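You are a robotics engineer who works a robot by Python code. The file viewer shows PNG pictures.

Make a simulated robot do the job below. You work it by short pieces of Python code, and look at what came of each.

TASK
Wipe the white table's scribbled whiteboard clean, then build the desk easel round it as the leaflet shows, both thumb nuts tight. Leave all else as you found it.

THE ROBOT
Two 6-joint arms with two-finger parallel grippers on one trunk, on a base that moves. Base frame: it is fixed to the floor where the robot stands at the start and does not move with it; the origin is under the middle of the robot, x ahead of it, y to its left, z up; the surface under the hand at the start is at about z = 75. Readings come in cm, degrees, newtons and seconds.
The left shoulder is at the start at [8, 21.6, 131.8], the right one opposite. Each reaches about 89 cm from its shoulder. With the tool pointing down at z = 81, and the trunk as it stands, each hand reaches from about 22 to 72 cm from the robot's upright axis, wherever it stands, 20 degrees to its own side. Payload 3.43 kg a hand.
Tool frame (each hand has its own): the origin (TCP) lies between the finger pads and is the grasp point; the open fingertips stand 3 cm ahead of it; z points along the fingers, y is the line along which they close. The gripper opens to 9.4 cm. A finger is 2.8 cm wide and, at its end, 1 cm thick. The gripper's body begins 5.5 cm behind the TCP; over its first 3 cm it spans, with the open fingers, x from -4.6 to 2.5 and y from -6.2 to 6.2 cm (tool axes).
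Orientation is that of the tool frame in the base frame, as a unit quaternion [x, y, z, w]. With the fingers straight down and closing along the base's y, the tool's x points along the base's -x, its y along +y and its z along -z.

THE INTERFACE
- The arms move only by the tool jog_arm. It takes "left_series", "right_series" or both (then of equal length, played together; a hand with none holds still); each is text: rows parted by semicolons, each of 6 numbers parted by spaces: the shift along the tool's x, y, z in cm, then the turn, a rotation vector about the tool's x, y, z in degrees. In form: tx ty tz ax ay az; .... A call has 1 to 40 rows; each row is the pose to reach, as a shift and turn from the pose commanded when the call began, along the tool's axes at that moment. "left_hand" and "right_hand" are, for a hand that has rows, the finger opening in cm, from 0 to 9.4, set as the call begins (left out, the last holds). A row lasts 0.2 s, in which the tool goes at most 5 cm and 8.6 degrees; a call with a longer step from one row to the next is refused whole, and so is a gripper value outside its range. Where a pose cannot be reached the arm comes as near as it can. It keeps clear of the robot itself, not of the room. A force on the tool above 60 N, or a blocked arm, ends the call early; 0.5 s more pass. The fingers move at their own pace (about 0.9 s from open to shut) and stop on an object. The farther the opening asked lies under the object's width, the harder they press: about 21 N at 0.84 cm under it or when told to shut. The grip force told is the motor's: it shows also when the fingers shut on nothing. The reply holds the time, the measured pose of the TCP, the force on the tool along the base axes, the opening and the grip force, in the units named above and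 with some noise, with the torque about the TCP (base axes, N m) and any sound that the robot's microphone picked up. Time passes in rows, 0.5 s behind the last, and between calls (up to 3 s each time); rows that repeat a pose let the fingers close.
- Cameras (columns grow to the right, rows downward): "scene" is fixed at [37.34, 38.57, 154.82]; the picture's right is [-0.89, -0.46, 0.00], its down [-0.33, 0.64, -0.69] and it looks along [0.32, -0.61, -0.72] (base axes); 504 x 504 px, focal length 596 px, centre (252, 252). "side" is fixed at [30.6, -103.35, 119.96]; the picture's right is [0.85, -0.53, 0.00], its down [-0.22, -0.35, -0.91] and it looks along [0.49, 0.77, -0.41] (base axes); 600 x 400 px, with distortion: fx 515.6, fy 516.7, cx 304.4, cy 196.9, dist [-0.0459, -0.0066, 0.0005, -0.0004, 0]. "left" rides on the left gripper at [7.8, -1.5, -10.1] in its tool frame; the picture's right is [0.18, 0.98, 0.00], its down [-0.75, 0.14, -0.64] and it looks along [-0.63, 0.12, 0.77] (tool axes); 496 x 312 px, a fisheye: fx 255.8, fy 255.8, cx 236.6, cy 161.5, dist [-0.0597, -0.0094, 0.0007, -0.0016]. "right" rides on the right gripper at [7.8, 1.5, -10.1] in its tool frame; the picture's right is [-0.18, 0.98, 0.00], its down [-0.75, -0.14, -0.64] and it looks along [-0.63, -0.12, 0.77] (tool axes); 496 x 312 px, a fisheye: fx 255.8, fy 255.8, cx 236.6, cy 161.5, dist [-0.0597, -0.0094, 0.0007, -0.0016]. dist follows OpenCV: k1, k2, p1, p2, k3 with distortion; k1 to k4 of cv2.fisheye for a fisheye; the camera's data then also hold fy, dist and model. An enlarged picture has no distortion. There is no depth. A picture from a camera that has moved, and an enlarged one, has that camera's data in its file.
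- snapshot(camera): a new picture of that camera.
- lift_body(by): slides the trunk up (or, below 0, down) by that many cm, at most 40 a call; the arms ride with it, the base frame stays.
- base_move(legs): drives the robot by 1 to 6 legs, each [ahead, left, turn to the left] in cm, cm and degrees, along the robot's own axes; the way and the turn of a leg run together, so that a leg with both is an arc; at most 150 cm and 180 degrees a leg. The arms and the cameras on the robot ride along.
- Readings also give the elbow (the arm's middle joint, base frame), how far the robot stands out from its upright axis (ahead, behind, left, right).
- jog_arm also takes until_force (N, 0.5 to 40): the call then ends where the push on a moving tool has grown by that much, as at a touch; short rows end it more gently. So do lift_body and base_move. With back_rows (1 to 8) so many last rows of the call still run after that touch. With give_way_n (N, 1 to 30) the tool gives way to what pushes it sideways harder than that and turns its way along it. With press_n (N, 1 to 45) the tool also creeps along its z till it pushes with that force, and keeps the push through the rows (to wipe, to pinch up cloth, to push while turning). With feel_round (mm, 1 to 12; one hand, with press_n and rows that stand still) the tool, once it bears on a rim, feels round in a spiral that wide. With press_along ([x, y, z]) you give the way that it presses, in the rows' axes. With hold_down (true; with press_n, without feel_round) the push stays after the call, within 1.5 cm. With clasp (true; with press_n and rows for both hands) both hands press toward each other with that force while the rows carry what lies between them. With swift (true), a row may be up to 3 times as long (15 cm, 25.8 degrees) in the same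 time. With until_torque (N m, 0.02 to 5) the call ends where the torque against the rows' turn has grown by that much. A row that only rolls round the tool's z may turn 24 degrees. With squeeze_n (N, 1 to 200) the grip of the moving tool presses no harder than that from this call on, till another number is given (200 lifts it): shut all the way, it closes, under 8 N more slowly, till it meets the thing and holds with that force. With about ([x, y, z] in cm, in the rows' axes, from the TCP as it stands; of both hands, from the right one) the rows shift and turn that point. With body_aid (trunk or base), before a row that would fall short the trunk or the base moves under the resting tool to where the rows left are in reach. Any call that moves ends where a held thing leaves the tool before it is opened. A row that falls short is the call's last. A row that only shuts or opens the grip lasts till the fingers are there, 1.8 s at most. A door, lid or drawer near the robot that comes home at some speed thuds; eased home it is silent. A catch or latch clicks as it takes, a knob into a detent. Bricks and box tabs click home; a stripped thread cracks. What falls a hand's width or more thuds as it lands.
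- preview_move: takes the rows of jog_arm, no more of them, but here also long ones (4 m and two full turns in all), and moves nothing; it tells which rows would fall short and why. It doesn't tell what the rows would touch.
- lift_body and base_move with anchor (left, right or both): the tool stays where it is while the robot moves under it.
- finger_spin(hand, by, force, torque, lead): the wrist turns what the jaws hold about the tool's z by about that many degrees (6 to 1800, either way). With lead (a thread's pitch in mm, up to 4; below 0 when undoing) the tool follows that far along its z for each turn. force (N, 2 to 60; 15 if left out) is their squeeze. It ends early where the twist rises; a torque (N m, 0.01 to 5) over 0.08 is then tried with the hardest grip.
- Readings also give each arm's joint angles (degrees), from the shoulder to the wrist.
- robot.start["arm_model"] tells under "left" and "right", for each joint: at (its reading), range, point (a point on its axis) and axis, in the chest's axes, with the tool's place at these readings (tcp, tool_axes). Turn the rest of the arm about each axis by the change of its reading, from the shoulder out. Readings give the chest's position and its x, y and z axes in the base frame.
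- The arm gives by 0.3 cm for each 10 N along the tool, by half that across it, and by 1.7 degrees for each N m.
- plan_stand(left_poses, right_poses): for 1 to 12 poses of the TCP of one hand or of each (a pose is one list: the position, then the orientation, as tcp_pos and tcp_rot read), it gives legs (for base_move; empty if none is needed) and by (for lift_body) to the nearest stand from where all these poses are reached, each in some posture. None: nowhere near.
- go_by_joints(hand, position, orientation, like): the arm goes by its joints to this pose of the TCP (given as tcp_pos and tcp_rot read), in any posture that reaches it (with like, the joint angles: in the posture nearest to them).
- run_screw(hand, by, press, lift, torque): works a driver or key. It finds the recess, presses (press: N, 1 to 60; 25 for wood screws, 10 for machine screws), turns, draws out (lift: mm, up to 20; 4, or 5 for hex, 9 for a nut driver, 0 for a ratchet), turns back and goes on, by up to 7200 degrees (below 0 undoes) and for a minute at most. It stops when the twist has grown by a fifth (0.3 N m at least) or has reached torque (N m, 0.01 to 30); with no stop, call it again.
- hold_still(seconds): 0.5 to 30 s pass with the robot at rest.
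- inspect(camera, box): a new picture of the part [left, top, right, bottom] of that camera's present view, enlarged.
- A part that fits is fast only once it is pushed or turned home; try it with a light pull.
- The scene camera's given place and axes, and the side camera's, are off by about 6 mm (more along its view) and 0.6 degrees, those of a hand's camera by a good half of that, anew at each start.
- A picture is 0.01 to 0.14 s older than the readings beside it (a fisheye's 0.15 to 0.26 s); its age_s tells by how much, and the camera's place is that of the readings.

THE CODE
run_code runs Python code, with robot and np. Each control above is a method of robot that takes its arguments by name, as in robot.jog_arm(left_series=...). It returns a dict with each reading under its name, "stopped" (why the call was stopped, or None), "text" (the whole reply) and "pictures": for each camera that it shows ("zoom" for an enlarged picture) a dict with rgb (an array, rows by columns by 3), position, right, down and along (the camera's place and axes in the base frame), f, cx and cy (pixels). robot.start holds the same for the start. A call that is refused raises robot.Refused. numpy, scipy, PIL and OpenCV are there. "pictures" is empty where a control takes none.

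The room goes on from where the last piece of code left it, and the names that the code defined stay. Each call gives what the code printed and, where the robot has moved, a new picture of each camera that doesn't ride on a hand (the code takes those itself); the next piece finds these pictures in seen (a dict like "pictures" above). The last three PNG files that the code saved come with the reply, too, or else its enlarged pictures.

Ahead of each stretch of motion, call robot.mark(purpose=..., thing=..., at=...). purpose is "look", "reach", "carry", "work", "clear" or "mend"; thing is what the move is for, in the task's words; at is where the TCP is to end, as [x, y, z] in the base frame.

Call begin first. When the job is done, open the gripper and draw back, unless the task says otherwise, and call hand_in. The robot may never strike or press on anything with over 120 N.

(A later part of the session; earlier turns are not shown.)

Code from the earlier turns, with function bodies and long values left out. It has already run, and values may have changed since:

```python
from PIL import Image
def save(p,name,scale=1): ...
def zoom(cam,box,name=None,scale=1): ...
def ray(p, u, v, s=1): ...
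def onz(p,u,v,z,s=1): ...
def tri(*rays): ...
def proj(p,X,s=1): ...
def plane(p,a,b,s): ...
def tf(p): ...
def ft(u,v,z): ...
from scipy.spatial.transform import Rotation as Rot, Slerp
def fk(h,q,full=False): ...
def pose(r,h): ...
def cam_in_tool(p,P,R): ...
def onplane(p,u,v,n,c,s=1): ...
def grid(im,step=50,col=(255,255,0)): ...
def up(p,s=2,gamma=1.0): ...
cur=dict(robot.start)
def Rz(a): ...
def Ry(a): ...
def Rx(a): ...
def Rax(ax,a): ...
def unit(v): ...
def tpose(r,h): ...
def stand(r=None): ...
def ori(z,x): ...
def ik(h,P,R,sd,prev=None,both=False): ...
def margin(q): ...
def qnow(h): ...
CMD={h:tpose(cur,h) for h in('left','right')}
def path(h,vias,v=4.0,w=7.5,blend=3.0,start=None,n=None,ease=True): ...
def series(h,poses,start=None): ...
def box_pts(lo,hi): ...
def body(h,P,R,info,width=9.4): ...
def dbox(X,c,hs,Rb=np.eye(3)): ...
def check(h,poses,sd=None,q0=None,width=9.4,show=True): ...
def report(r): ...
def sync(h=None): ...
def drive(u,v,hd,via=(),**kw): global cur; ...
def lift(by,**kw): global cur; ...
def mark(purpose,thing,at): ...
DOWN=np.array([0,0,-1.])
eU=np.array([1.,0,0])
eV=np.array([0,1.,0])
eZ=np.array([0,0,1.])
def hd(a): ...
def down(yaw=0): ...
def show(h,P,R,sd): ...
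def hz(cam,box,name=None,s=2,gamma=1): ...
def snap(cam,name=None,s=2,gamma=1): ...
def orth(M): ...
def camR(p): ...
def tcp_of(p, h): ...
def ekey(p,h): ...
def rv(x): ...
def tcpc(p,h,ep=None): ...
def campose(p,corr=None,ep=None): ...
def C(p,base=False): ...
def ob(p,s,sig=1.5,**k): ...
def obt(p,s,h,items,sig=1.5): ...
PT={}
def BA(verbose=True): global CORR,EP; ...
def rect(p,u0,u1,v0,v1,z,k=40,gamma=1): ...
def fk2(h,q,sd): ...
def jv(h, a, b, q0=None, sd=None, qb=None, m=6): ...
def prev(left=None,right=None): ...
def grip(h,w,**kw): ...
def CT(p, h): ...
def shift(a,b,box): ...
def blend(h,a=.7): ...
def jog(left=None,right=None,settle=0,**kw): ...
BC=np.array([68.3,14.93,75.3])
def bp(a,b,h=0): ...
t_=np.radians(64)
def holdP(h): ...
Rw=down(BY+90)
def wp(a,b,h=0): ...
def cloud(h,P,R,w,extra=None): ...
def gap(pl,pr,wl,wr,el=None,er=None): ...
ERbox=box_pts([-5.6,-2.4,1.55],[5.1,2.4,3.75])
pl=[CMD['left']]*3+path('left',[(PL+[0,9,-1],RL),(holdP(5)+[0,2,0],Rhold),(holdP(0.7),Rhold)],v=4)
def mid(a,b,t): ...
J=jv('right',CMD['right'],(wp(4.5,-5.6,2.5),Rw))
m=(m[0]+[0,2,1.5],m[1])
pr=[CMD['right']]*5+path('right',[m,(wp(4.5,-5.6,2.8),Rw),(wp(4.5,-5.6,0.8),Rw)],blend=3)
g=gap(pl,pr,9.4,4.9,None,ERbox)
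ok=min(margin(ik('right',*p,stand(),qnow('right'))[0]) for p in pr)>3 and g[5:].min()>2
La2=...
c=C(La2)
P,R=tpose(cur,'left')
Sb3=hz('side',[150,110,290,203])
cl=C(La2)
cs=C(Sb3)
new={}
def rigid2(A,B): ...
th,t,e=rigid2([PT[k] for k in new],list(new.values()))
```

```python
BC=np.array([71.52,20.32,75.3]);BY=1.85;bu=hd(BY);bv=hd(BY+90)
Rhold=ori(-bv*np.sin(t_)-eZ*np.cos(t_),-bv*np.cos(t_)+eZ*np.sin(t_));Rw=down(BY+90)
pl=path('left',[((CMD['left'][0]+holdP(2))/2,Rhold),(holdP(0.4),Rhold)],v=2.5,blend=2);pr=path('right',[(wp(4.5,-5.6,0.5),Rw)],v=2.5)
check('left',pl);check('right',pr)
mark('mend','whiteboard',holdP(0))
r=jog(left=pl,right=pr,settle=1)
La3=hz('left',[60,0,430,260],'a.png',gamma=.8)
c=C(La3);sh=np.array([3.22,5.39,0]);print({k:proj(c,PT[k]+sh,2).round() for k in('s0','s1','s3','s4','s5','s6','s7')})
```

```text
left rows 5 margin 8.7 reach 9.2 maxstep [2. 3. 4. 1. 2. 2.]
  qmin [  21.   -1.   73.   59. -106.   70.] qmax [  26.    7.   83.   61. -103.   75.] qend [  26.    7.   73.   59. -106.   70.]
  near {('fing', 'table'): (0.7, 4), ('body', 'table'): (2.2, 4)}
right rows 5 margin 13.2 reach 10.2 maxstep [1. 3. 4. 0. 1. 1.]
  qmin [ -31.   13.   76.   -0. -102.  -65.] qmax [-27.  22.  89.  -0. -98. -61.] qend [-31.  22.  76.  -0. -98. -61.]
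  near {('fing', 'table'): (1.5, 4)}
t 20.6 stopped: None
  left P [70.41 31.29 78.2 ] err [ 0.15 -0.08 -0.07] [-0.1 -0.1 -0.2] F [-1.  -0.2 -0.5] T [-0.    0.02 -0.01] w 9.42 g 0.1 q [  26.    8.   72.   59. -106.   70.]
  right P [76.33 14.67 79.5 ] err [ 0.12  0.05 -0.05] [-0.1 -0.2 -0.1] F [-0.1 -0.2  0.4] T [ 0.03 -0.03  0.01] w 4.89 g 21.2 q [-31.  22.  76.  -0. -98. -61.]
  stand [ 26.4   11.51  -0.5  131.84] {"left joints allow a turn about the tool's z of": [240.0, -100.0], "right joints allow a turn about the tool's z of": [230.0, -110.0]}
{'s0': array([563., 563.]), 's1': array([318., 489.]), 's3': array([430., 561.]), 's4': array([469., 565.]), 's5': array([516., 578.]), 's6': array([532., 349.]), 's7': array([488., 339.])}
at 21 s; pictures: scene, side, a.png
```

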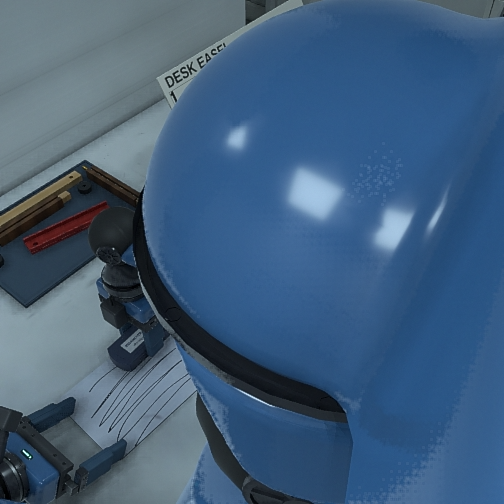

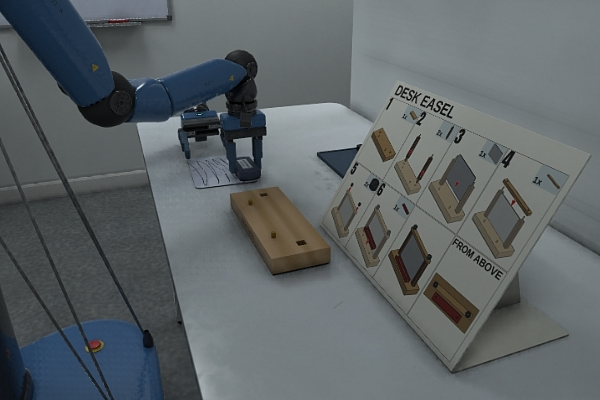

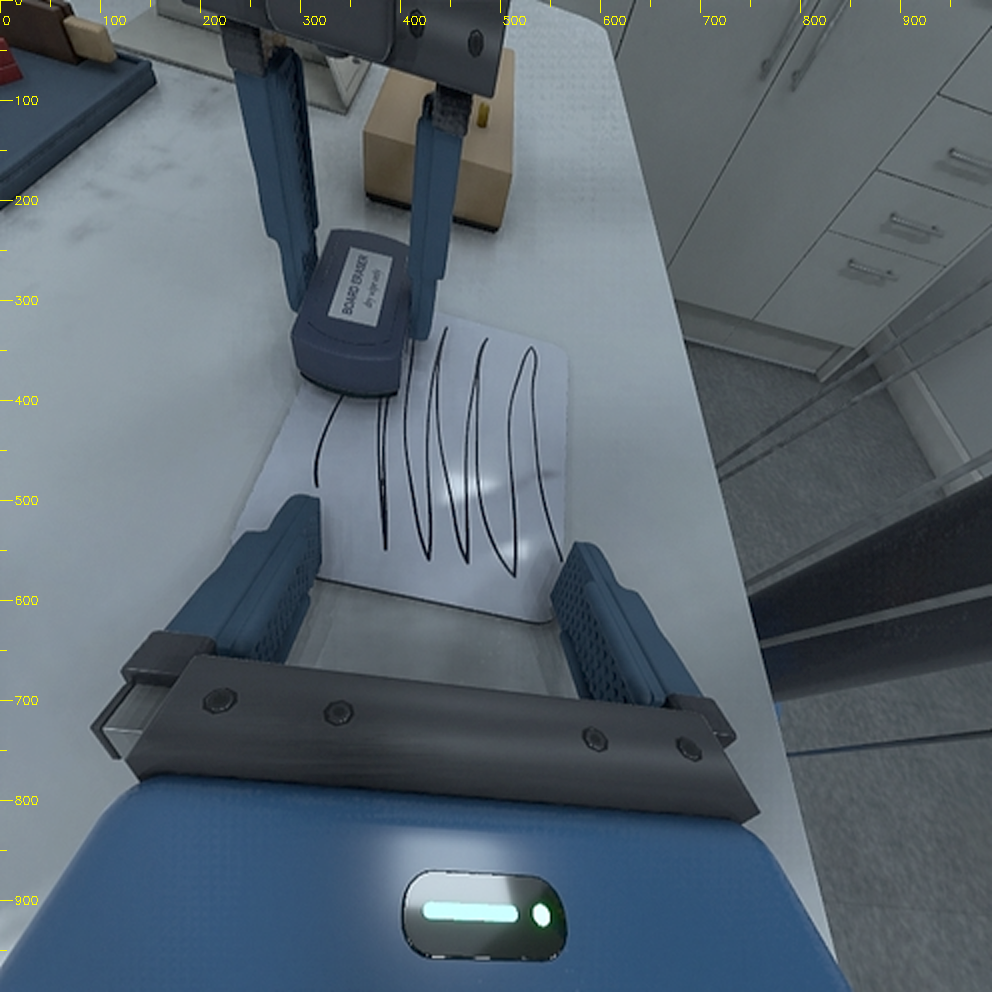

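```python
def along(h,d): return [round(float(x),4) for x in CMD[h][1].T@np.array(d,float)]
mark('work','whiteboard',holdP(0))
r=jog(left=[(holdP(0.1),Rhold)]*4,press_n=14,hold_down=True,press_along=along('left',DOWN))
print(r['text']);P,R=tpose(cur,'left');print([P+R@[-1.4,s*5.2,3] for s in(1,-1)])
```

```text
t 21.5 stopped: None
  left P [70.19 31.51 77.92] err [-0.07  0.14 -0.05] [-0.2 -0.   0.2] F [-0.5 -0.  14.3] T [-0.32 -0.04  0.01] w 9.42 g 0.1 q [  26.    8.   71.   59. -106.   69.]
  right P [76.16 14.57 79.72] err [-0.13 -0.08  0.2 ] [-0.  -0.1 -0. ] F [0.3 0.4 0.1] T [ 0.   -0.01  0.03] w 4.89 g 20.7 q [-31.  22.  76.  -0. -98. -61.]
  stand [ 26.36  11.48  -0.5  131.78] {'left_mean force': [0.15, -0.22, 13.39], 'left_still pressing with': 14, 'right_mean force': [-0.02, 0.05, -0.13], "left joints allow a turn about the tool's z of": [240.0, -100.0]}
time: 21.5
left_tcp_pos: [75.29, 15.83, 77.92]
left_tcp_rot: [-0.543, 0.65, -0.341, -0.408]
left_ft_force: [-0.5, 0.1, 14.3]
left_mean force: [0.15, -0.22, 13.39]
left_still pressing with: 14
left_torque: [-0.32, 0.03, 0.01]
left_width: 9.42
left_grip_force: 0.1
left_joint angles: [26.2, 7.7, 0.0, 71.2, 59.1, -105.8, 69.1]
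left_elbow: [48.89, 26.78, 96.54]
right_tcp_pos: [77.52, -1.99, 79.72]
right_tcp_rot: [-0.639, 0.769, -0.002, 0.0]
right_ft_force: [0.4, 0.3, 0.1]
right_mean force: [-0.02, 0.05, -0.13]
right_torque: [0.0, -0.01, 0.03]
right_width: 4.89
right_grip_force: 20.7
right_joint angles: [-30.9, 21.6, 0.0, 76.2, -0.2, -97.6, -61.4]
right_elbow: [47.11, -12.01, 99.61]
left joints allow a turn about the tool's z of: [240.0, -100.0]
trunk travel left (down, up): [-65.0, 19.0]
robot x, y, heading: [28.43, 5.66, -12.8]
stands out: [55.0, 39.8, 44.4, 36.3]
chest position: [28.2, 5.6, 131.78]
chest axes: [[0.9754, -0.2202, 0.0008], [0.2202, 0.9754, 0.0003], [-0.0008, -0.0001, 1.0]]
[array([65.07, 29.23, 75.35]), array([75.46, 29.6 , 75.36])]
at 22 s; pictures: scene, side
```

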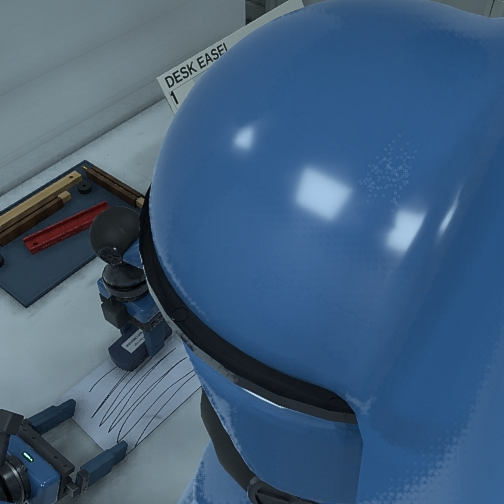

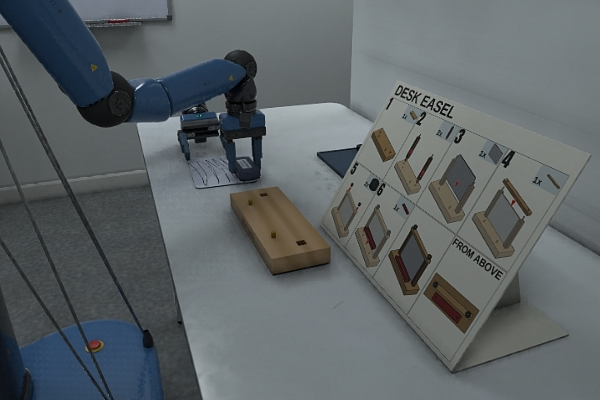

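```python
def wipe(pts,first=0,v=2.6,press=8,h=0.0):
    z=CMD['right'][0][2] if first==0 else wp(0,0,0.05)[2]
    st_=(np.r_[CMD['right'][0][:2],z],Rw)
    ps=[st_]*first+path('right',[(np.r_[wp(a,b)[:2],z],Rw) for a,b in pts],v=v,blend=0.8,start=st_)
    check('right',ps);print(gap([CMD['left']],ps,9.4,4.9,None,ERbox).min())
    return jog(right=ps,press_n=press)
mark('work','whiteboard',wp(-5.8,-1.5))
r=wipe([(-5.8,-5.8),(5,-5.6),(5,-1.8),(-5.8,-1.8)],first=3)
La4=hz('left',[130,60,340,230],'a.png',gamma=.8);hz('side',[165,130,285,210],'b.png');
```

```text
right rows 19 margin 12.5 reach 8.5 maxstep [2. 4. 6. 0. 2. 2.]
  qmin [ -42.    8.   70.    0. -102.  -61.] qmax [-31.  25.  95.   0. -95. -50.] qend [ -42.   11.   90.    0. -101.  -50.]
  near {('fing', 'table'): (1.1, 18)}
4.4
t 25.7 stopped: None
  left P [70.15 31.53 77.92] err [-0.04  0.02  0.  ] [ 0.1 -0.1  0.2] F [-0.4 -0.5 13.6] T [-0.28 -0.07 -0.01] w 9.42 g 0.0 q [  26.    8.   71.   59. -106.   69.]
  right P [65.97 18.1  79.08] err [ 0.18  0.01 -0.02] [ 0.2 -0.1  0.1] F [ 2.6 -0.1  8.2] T [-0.2  -0.03  0.05] w 4.89 g 21.0 q [ -42.   11.   90.    0. -101.  -50.]
  stand [ 26.22  11.39  -0.5  131.86] {'left_still pressing with': 14, "right joints allow a turn about the tool's z of": [220.0, -120.0]}
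at 26 s; pictures: scene, side, a.png, b.png
```

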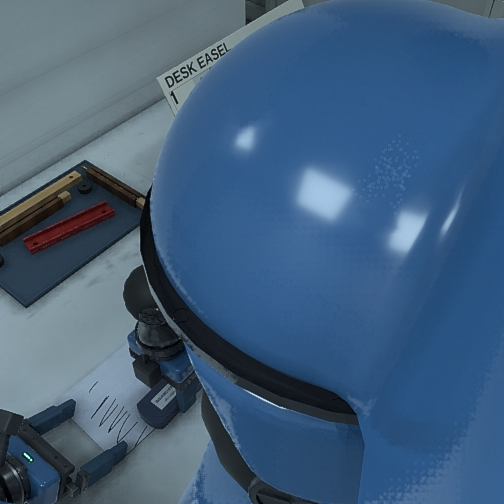

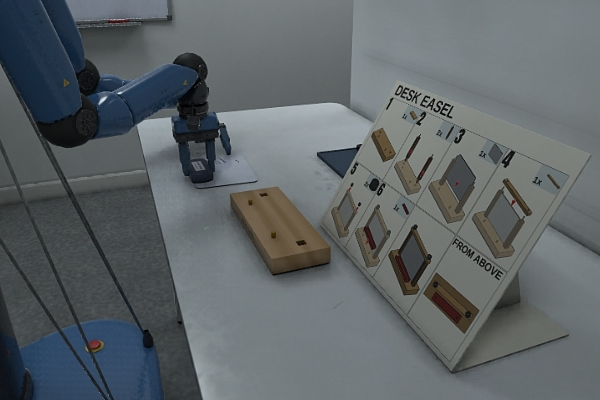

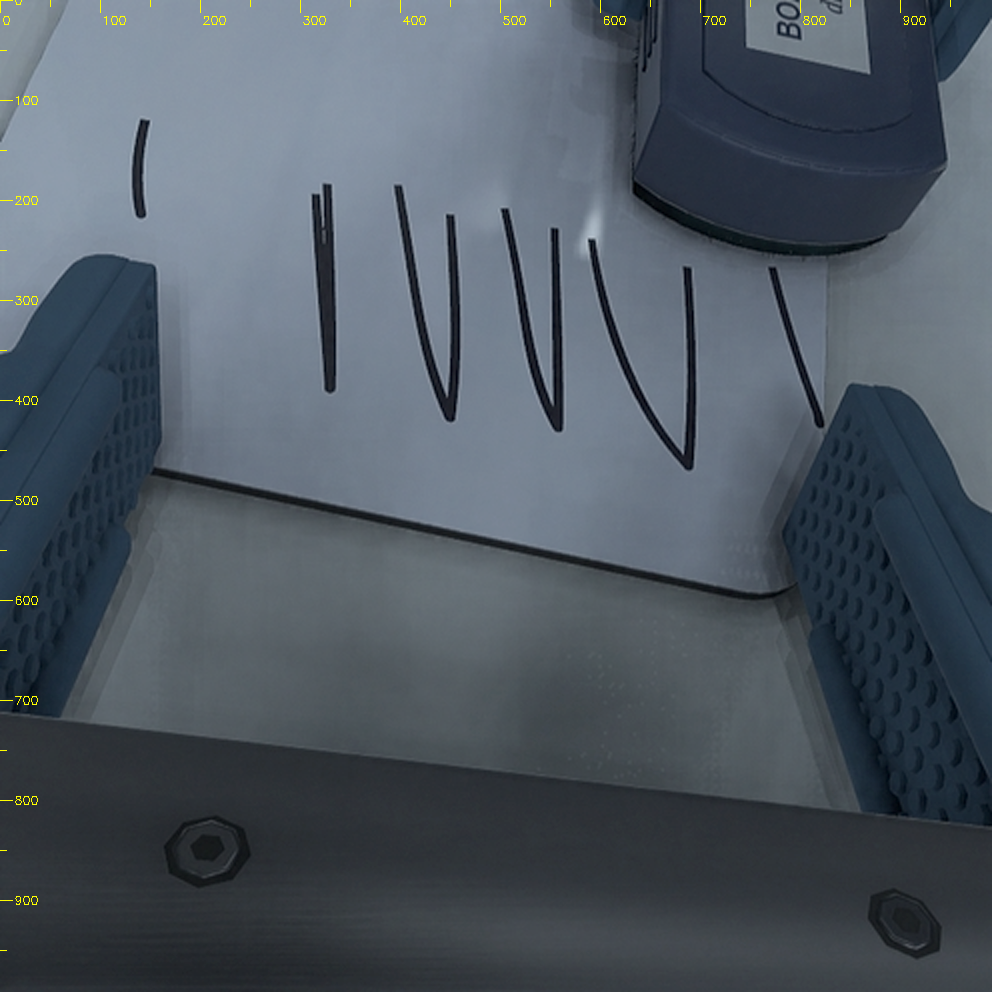

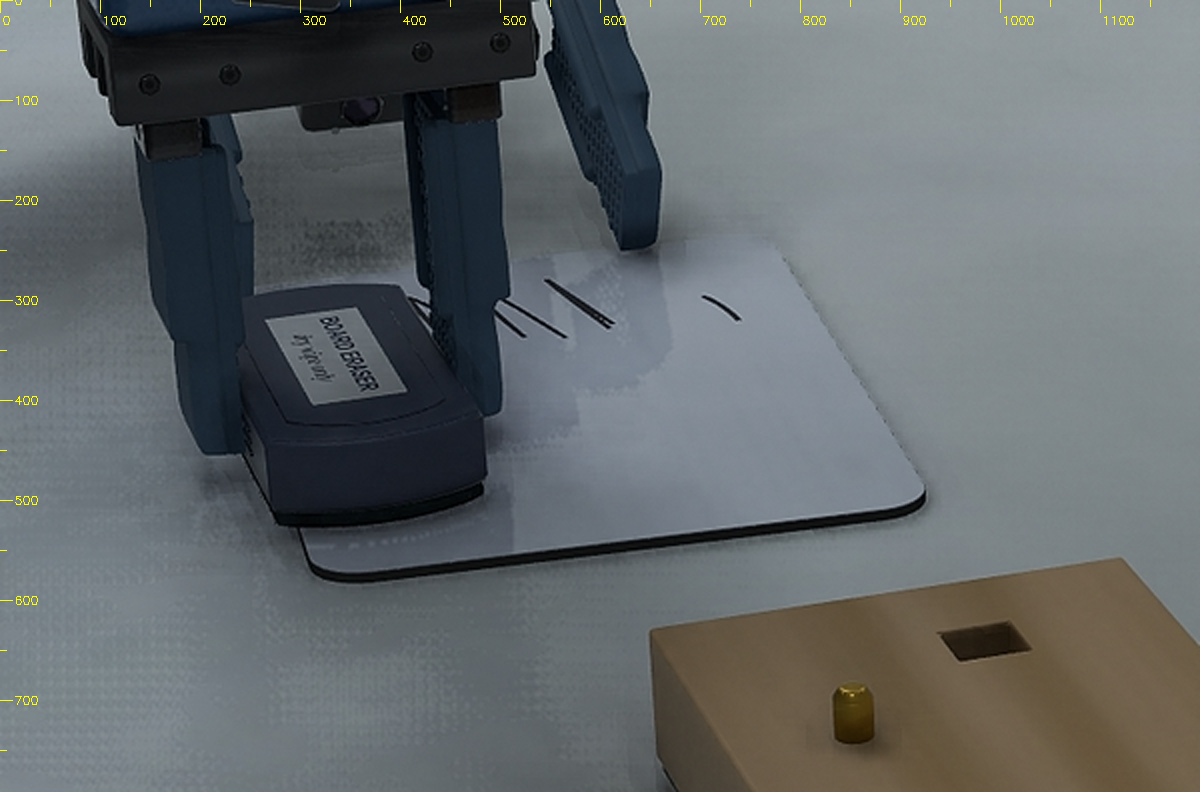

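```python
c=C(La4)
def ab(X): return np.array([(X-BC)@bu,(X-BC)@bv])
for uv in[(145,121),(141,215),(317,195),(330,390),(450,215),(450,419),(554,228),(558,429),(688,267),(689,467),(772,267),(820,425)]: print(uv,ab(onz(c,*uv,75.3,2)))
print('eraser corners',ab(onz(c,634,178,75.65,2)),ab(onz(c,900,234,75.65,2)),'tip',ab(onz(c,775,243,75.65,2)),'tcp',ab(CMD['right'][0]))
P,R=tpose(cur,'left');print([(ab(P+R@[x,s*4.75,3]),(P+R@[x,s*4.75,3])[2].round(2)) for s in(1,-1) for x in(1.4,-1.4)])
```

```text
(145, 121) [5.33 3.21]
(141, 215) [4.96 5.18]
(317, 195) [2.32 4.11]
(330, 390) [1.54 7.87]
(450, 215) [0.08 4.01]
(450, 419) [-0.35  8.04]
(554, 228) [-1.73  3.87]
(558, 429) [-2.05  7.9 ]
(688, 267) [-4.14  4.18]
(689, 467) [-4.2   8.21]
(772, 267) [-5.69  3.83]
(820, 425) [-6.45  7.  ]
eraser corners [-3.02  2.73] [-8.    2.84] tip [-5.6   3.61] tcp [-5.62 -2.04]
[(array([-5.73,  7.91]), np.float64(77.87)), (array([-5.74,  9.13]), np.float64(75.35)), (array([3.77, 7.97]), np.float64(77.88)), (array([3.76, 9.19]), np.float64(75.36))]
at 26 s; pictures: none, as the robot has not moved
```

```python
mark('work','whiteboard',wp(5,1.6))
r=wipe([(-6.0,2.1),(-2.6,1.9),(-2.6,4.1),(0.5,4.1),(0.5,1.6),(5.2,1.5),(5.2,-2)],v=1.5)
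La5=hz('left',[130,20,370,230],'a.png',gamma=.8);hz('side',[165,130,285,210],'b.png');
```

```text
right rows 17 margin 14.0 reach 6.3 maxstep [1. 2. 4. 0. 1. 1.]
  qmin [ -45.   12.   62.    0. -101.  -58.] qmax [-34.  30.  89.   0. -92. -47.] qend [-34.  26.  67.   0. -94. -58.]
  near {('fing', 'table'): (1.1, 16)}
0.7
t 29.5 stopped: None
  left P [70.17 31.55 77.92] err [0.02 0.02 0.  ] [-0.1  0.1 -0.1] F [ 0.2 -0.3 13.6] T [-0.29  0.02  0.02] w 9.42 g 0.1 q [  26.    8.   71.   59. -106.   69.]
  right P [76.72 18.41 79.08] err [-0.07  0.17  0.  ] [ 0.2  0.  -0. ] F [-0.8  3.   7.4] T [ 0.06 -0.02  0.  ] w 4.89 g 21.1 q [-34.  26.  68.   0. -94. -58.]
  stand [ 26.2   11.42  -0.5  131.86] {'left_still pressing with': 14, "right joints allow a turn about the tool's z of": [230.0, -110.0]}
at 29 s; pictures: scene, side, a.png, b.png
```

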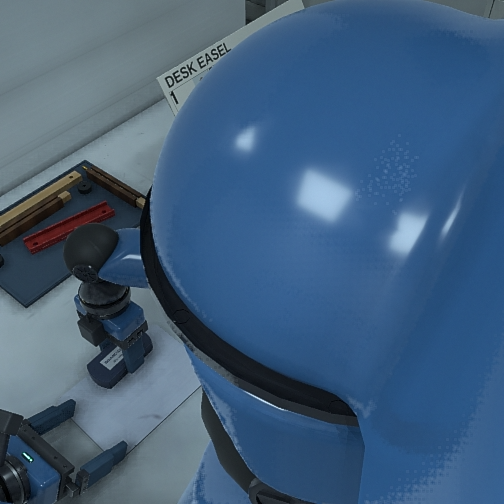

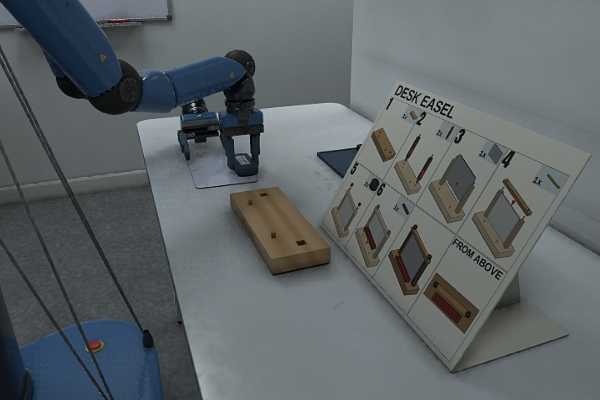

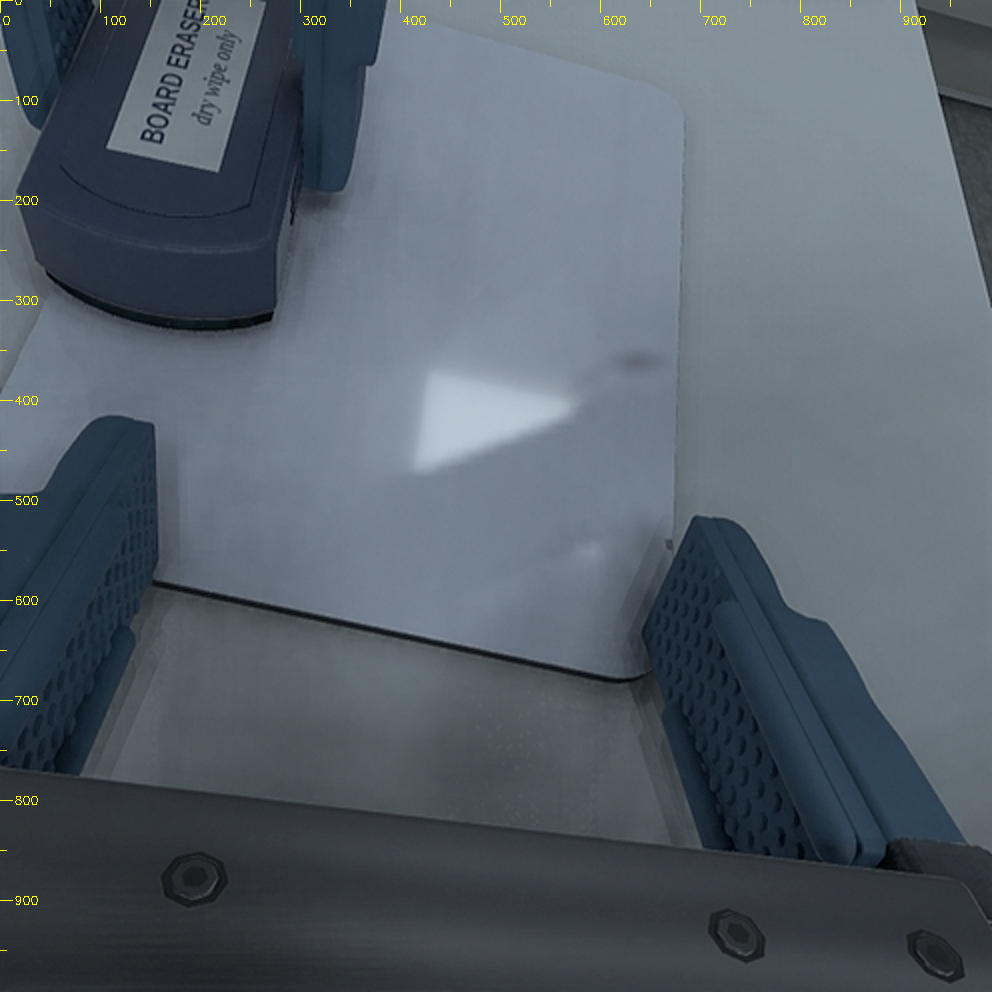

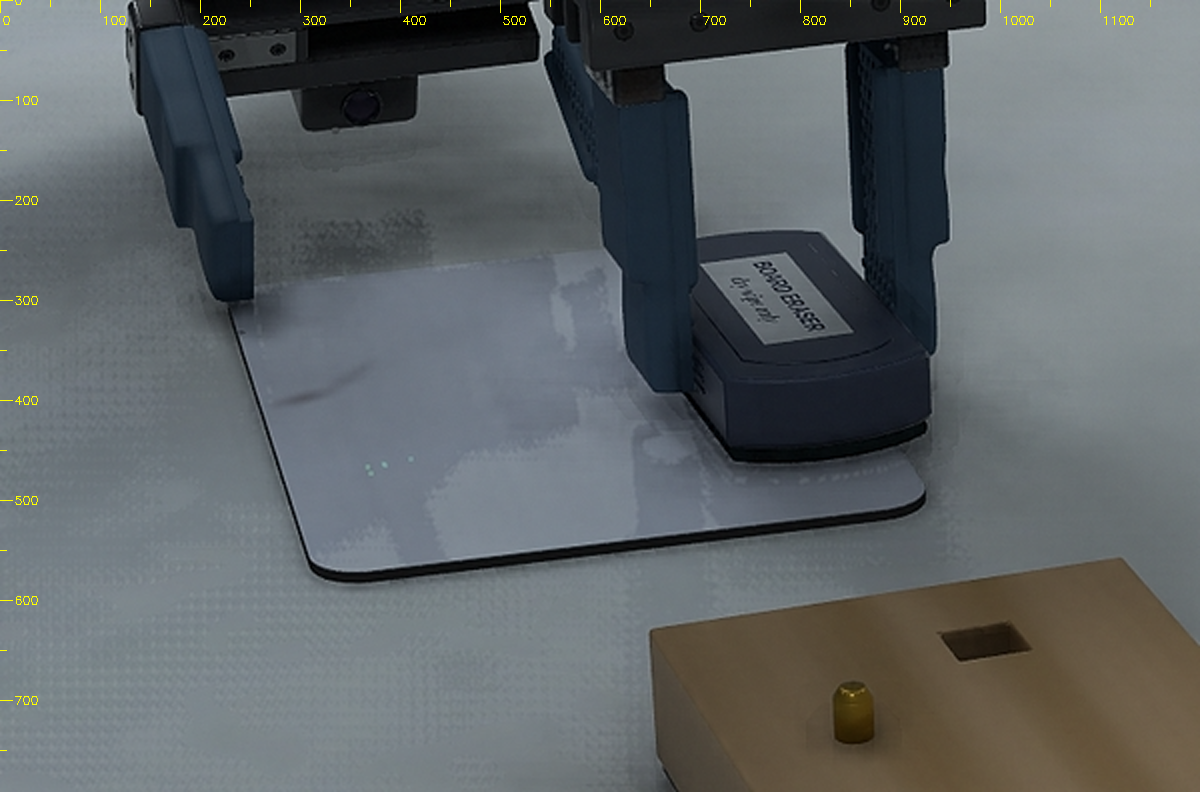

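```python
mark('work','whiteboard',wp(-1,-2))
r=wipe([(-3.5,2.3),(-6.5,2.35),(-6.5,2.4),(-3.5,2.35),(1,-2)],v=1.3)
La6=hz('left',[230,70,340,180],'a.png',gamma=.8);hz('side',[165,130,285,210],'b.png');hz('scene',[60,320,220,480],'c.png');
```

```text
right rows 19 margin 15.4 reach 7.8 maxstep [1. 1. 2. 0. 1. 1.]
  qmin [ -46.   15.   68.    0. -100.  -58.] qmax [-35.  26.  84.   0. -94. -46.] qend [-37.  20.  77.   0. -97. -56.]
  near {('fing', 'table'): (1.1, 18)}
0.4
t 33.6 stopped: None
  left P [70.15 31.55 77.92] err [-0.02 -0.    0.  ] [-0.1  0.1 -0. ] F [ 0.6  0.6 14. ] T [-0.28  0.    0.  ] w 9.42 g 0.0 q [  26.    8.   71.   59. -106.   69.]
  right P [72.43 18.07 79.08] err [-0.16 -0.04  0.  ] [ 0.1  0.1 -0. ] F [-2.6  1.3  7.4] T [0.12 0.07 0.03] w 4.89 g 20.6 q [-37.  20.  78.   0. -98. -56.]
  stand [ 26.17  11.41  -0.5  131.86] {'left_still pressing with': 14, "right joints allow a turn about the tool's z of": [220.0, -110.0]}
at 34 s; pictures: scene, side, a.png, b.png, c.png
```

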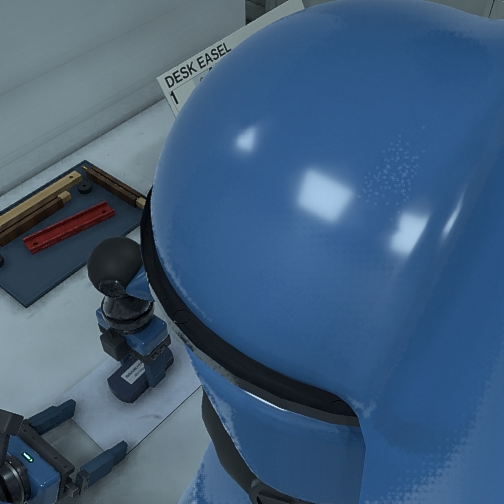

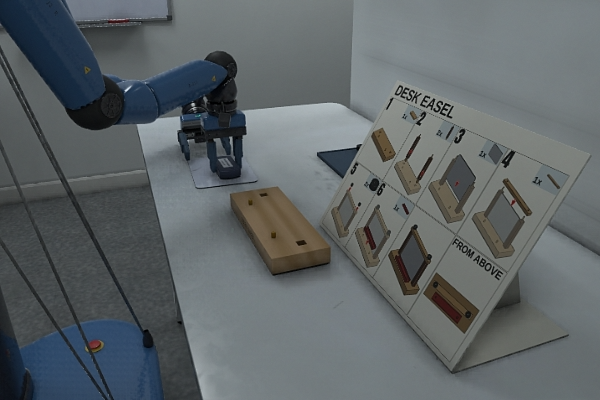

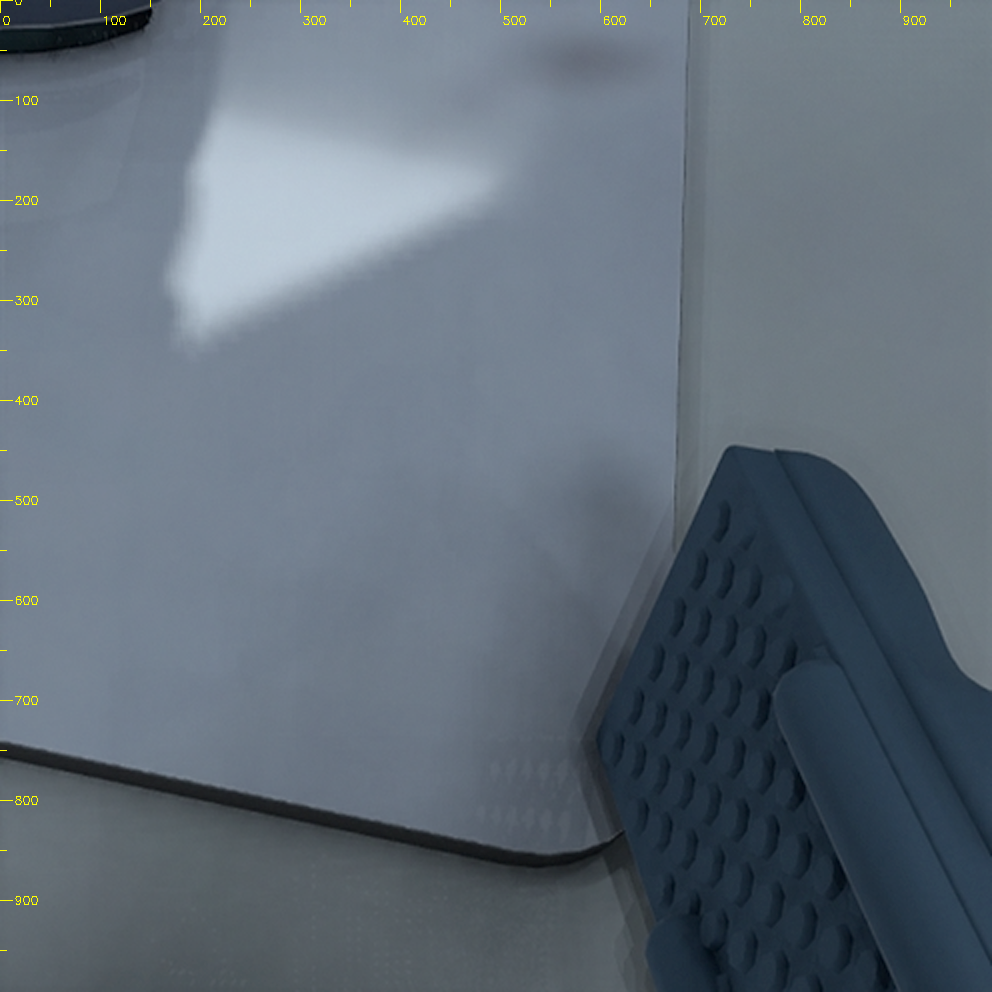

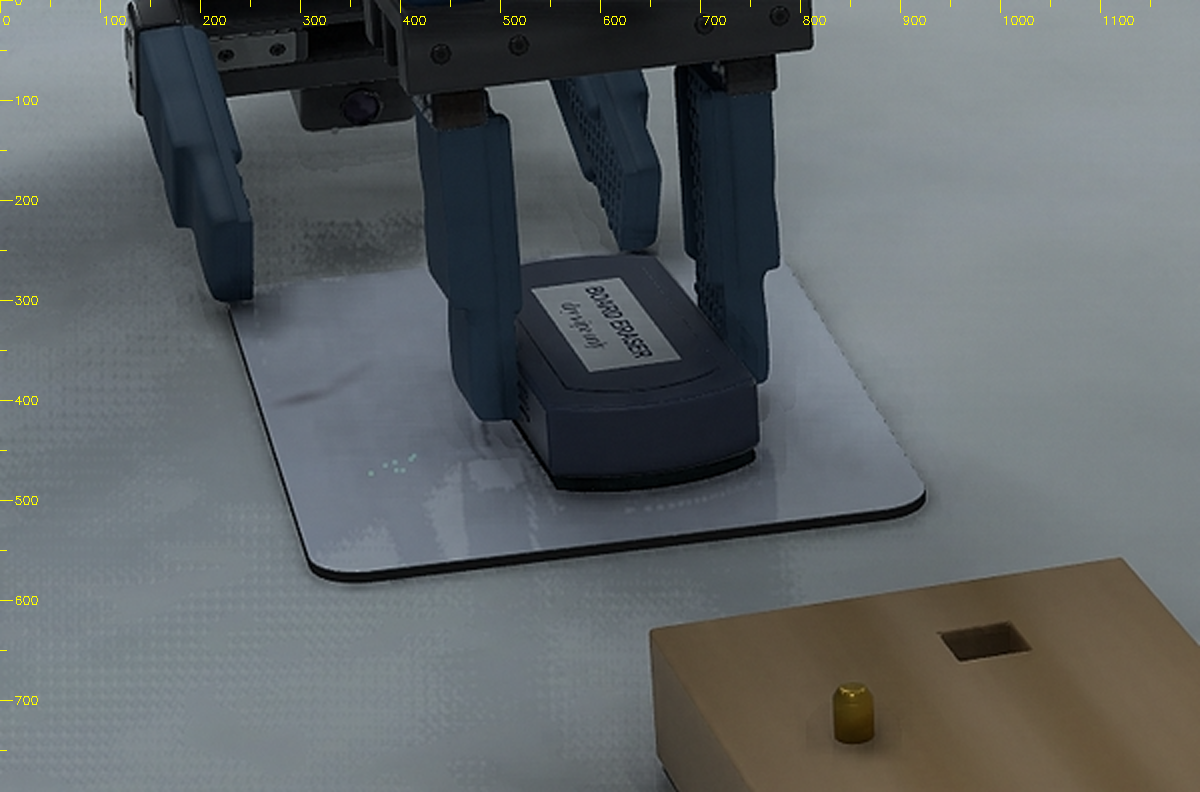

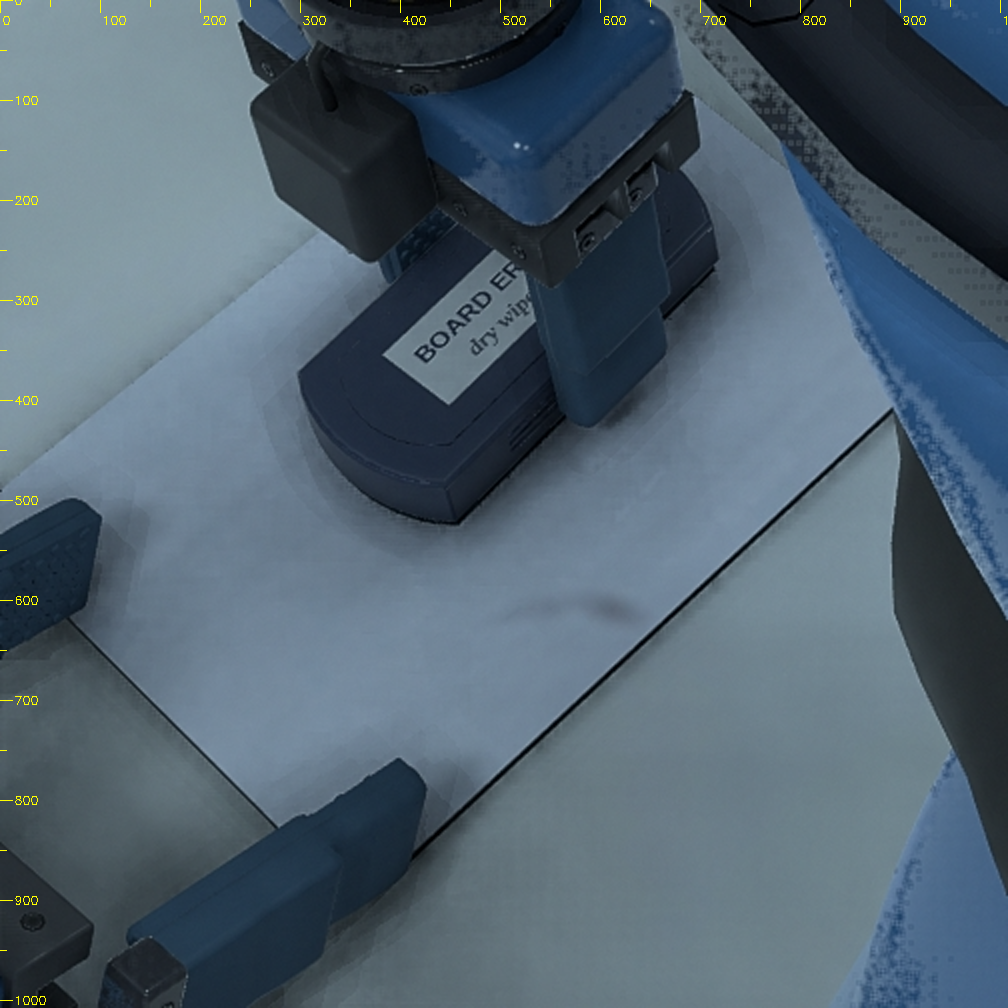

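```python
Ss=hz('side',[0,100,300,400],'a.png',1.8);Ls=hz('left',[330,40,496,300],'b.png',2,.7)
c=C(Ss)
for uv in[(0,0)]:
    for z in(0,28,50,73,100):
        print(z,proj(c,np.array([26.3,11.4,z]),1.8).round(),proj(C(Ls),np.array([26.3,11.4,z]),2).round())
```

```text
0 [199. 873.] [574. 543.]
28 [148. 683.] [617. 524.]
50 [101. 507.] [680. 495.]
73 [ 43. 290.] [837. 425.]
100 [-40. -22.] [2494. -317.]
at 34 s; pictures: a.png, b.png
```

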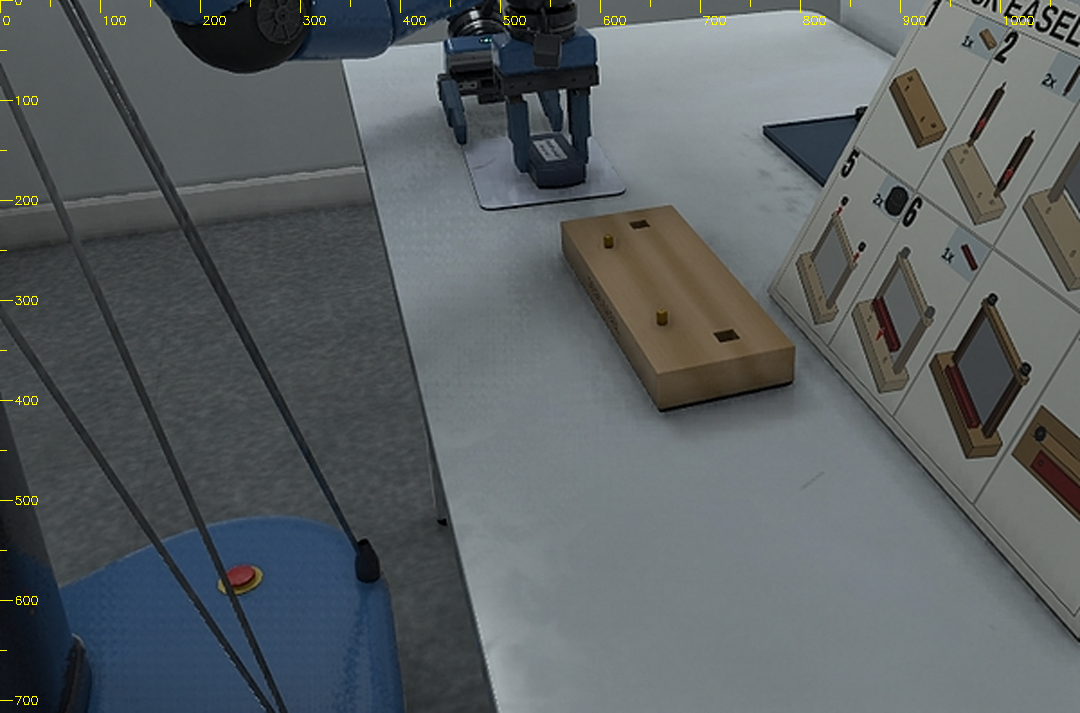

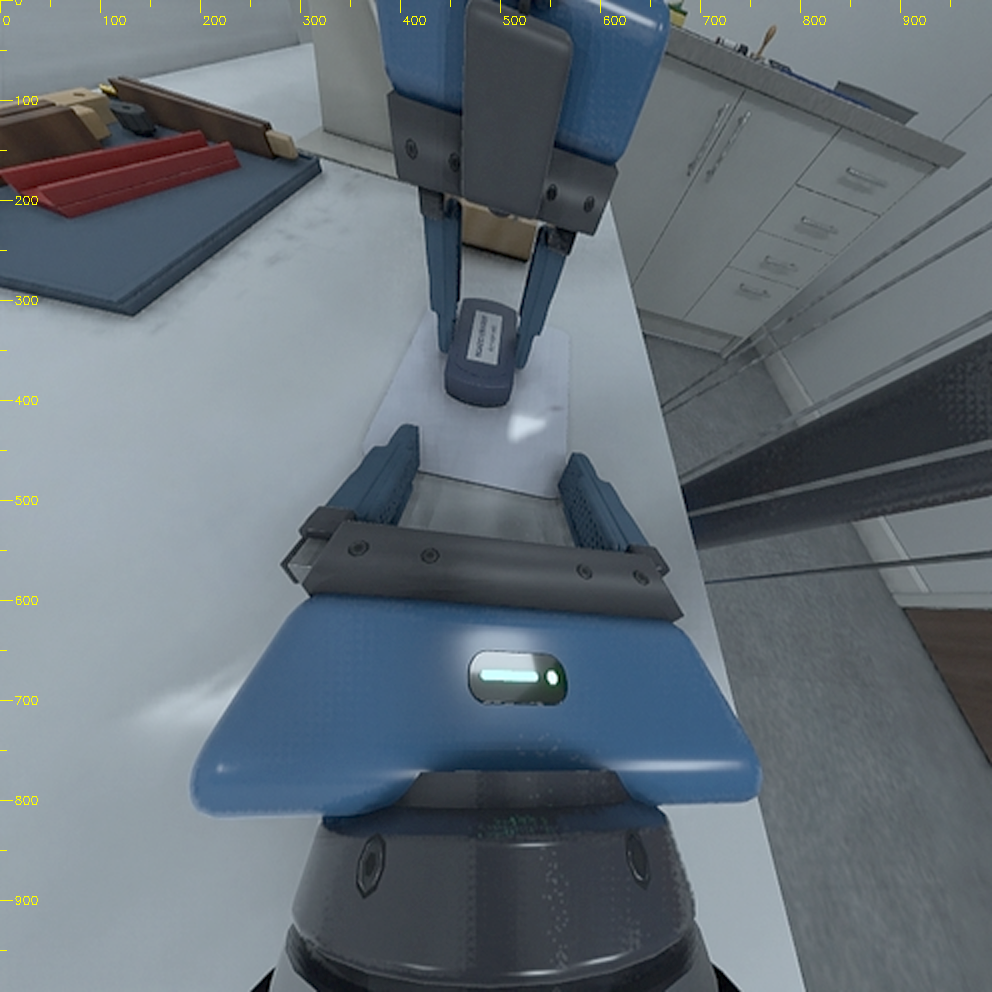

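```python
HR=(np.array([71.,11.2,96]),ori(eV,-eU));HL=(HR[0]+[3.75,4.95,0],ori(-eV,-eU));HL0=(HL[0]+[0,5,0],HL[1])
PR,RR=CMD['right'];PL,RL=CMD['left']
up_=(PR+[0,-1,3],RR);J=jv('right',up_,HR);m=(J[2][0]+[0,0,1.5],J[2][1])
pr=path('right',[up_,m,HR],blend=3)
pl=path('left',[(PL+[0,1,4],RL),(HL0[0]+[0,5,-1],HL0[1]),HL0],n=len(pr))
check('left',pl);check('right',pr);g=gap(pl,pr,9.4,4.9,None,ERbox);print(g,np.array([(ERbox@R.T+P)[:,2].min() for P,R in pr]).round(1))
ok=min(margin(ik('right',*p,stand(),qnow('right'))[0]) for p in pr)>3 and min(margin(ik('left',*p,stand(),qnow('left'))[0]) for p in pl)>3 and g.min()>2
print(ok)
if ok:
    mark('carry','eraser',HR[0])
    r=jog(left=pl,right=pr,lw=7.0,settle=1)
    Lh4=hz('left',[90,0,400,260],'a.png',gamma=.7);Rh4=hz('right',[90,0,400,260]);hz('scene',[50,310,230,490],'b.png');hz('side',[175,140,275,206],'c.png')
```

```text
left rows 19 margin 4.7 reach 9.3 maxstep [4. 1. 6. 2. 3. 5.]
  qmin [  13.    6.   73.   59. -110.    4.] qmax [  28.   11.   86.   91. -102.   73.] qend [  13.    9.   86.   91. -102.    6.]
  near {('fing', 'table'): (1.2, 0), ('body', 'table'): (2.7, 0)}
right rows 19 margin 10.2 reach 11.5 maxstep [3. 2. 5. 6. 4. 4.]
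  qmin [ -36.    2.   80.    0. -105.  -56.] qmax [ -2.  20.  95.  90. -89.   7.] qend [ -2.   2.  95.  90. -89.   7.]
  near {('fing', 'table'): (2.1, 0)}
[5.2 6.4 6.5 6.3 5.6 5.1 4.6 4.2 4.  4.2 5.  5.8 5.6 5.8 6.1 6.6 6.1 4.5 4. ] [76.3 78.2 78.3 78.3 78.4 78.5 78.8 79.1 79.5 80.3 81.6 83.1 84.6 86.2 87.9 89.7 91.5 93.1 93.6]
True
t 37.9 stopped: None
  left P [74.94 20.78 95.29] err [ 0.19 -0.37 -0.71] [ 0.7 -0.   0. ] F [-0.2  0.5  0.6] T [ 0.03 -0.01  0.01] w 7.01 g 0.0 q [  12.    9.   86.   90. -102.    4.]
  right P [71.25 11.05 95.64] err [ 0.25 -0.15 -0.36] [-0.   0.4  0. ] F [ 0.2 -0.9 -0.1] T [-0.03  0.03  0.  ] w 4.89 g 21.2 q [ -2.   2.  95.  90. -89.   7.]
  stand [ 26.42  11.47  -0.5  131.8 ] {"left joints allow a turn about the tool's z of": [170.0, -160.0], "right joints allow a turn about the tool's z of": [160.0, -180.0]}
at 38 s; pictures: scene, side, a.png, b.png, c.png
```

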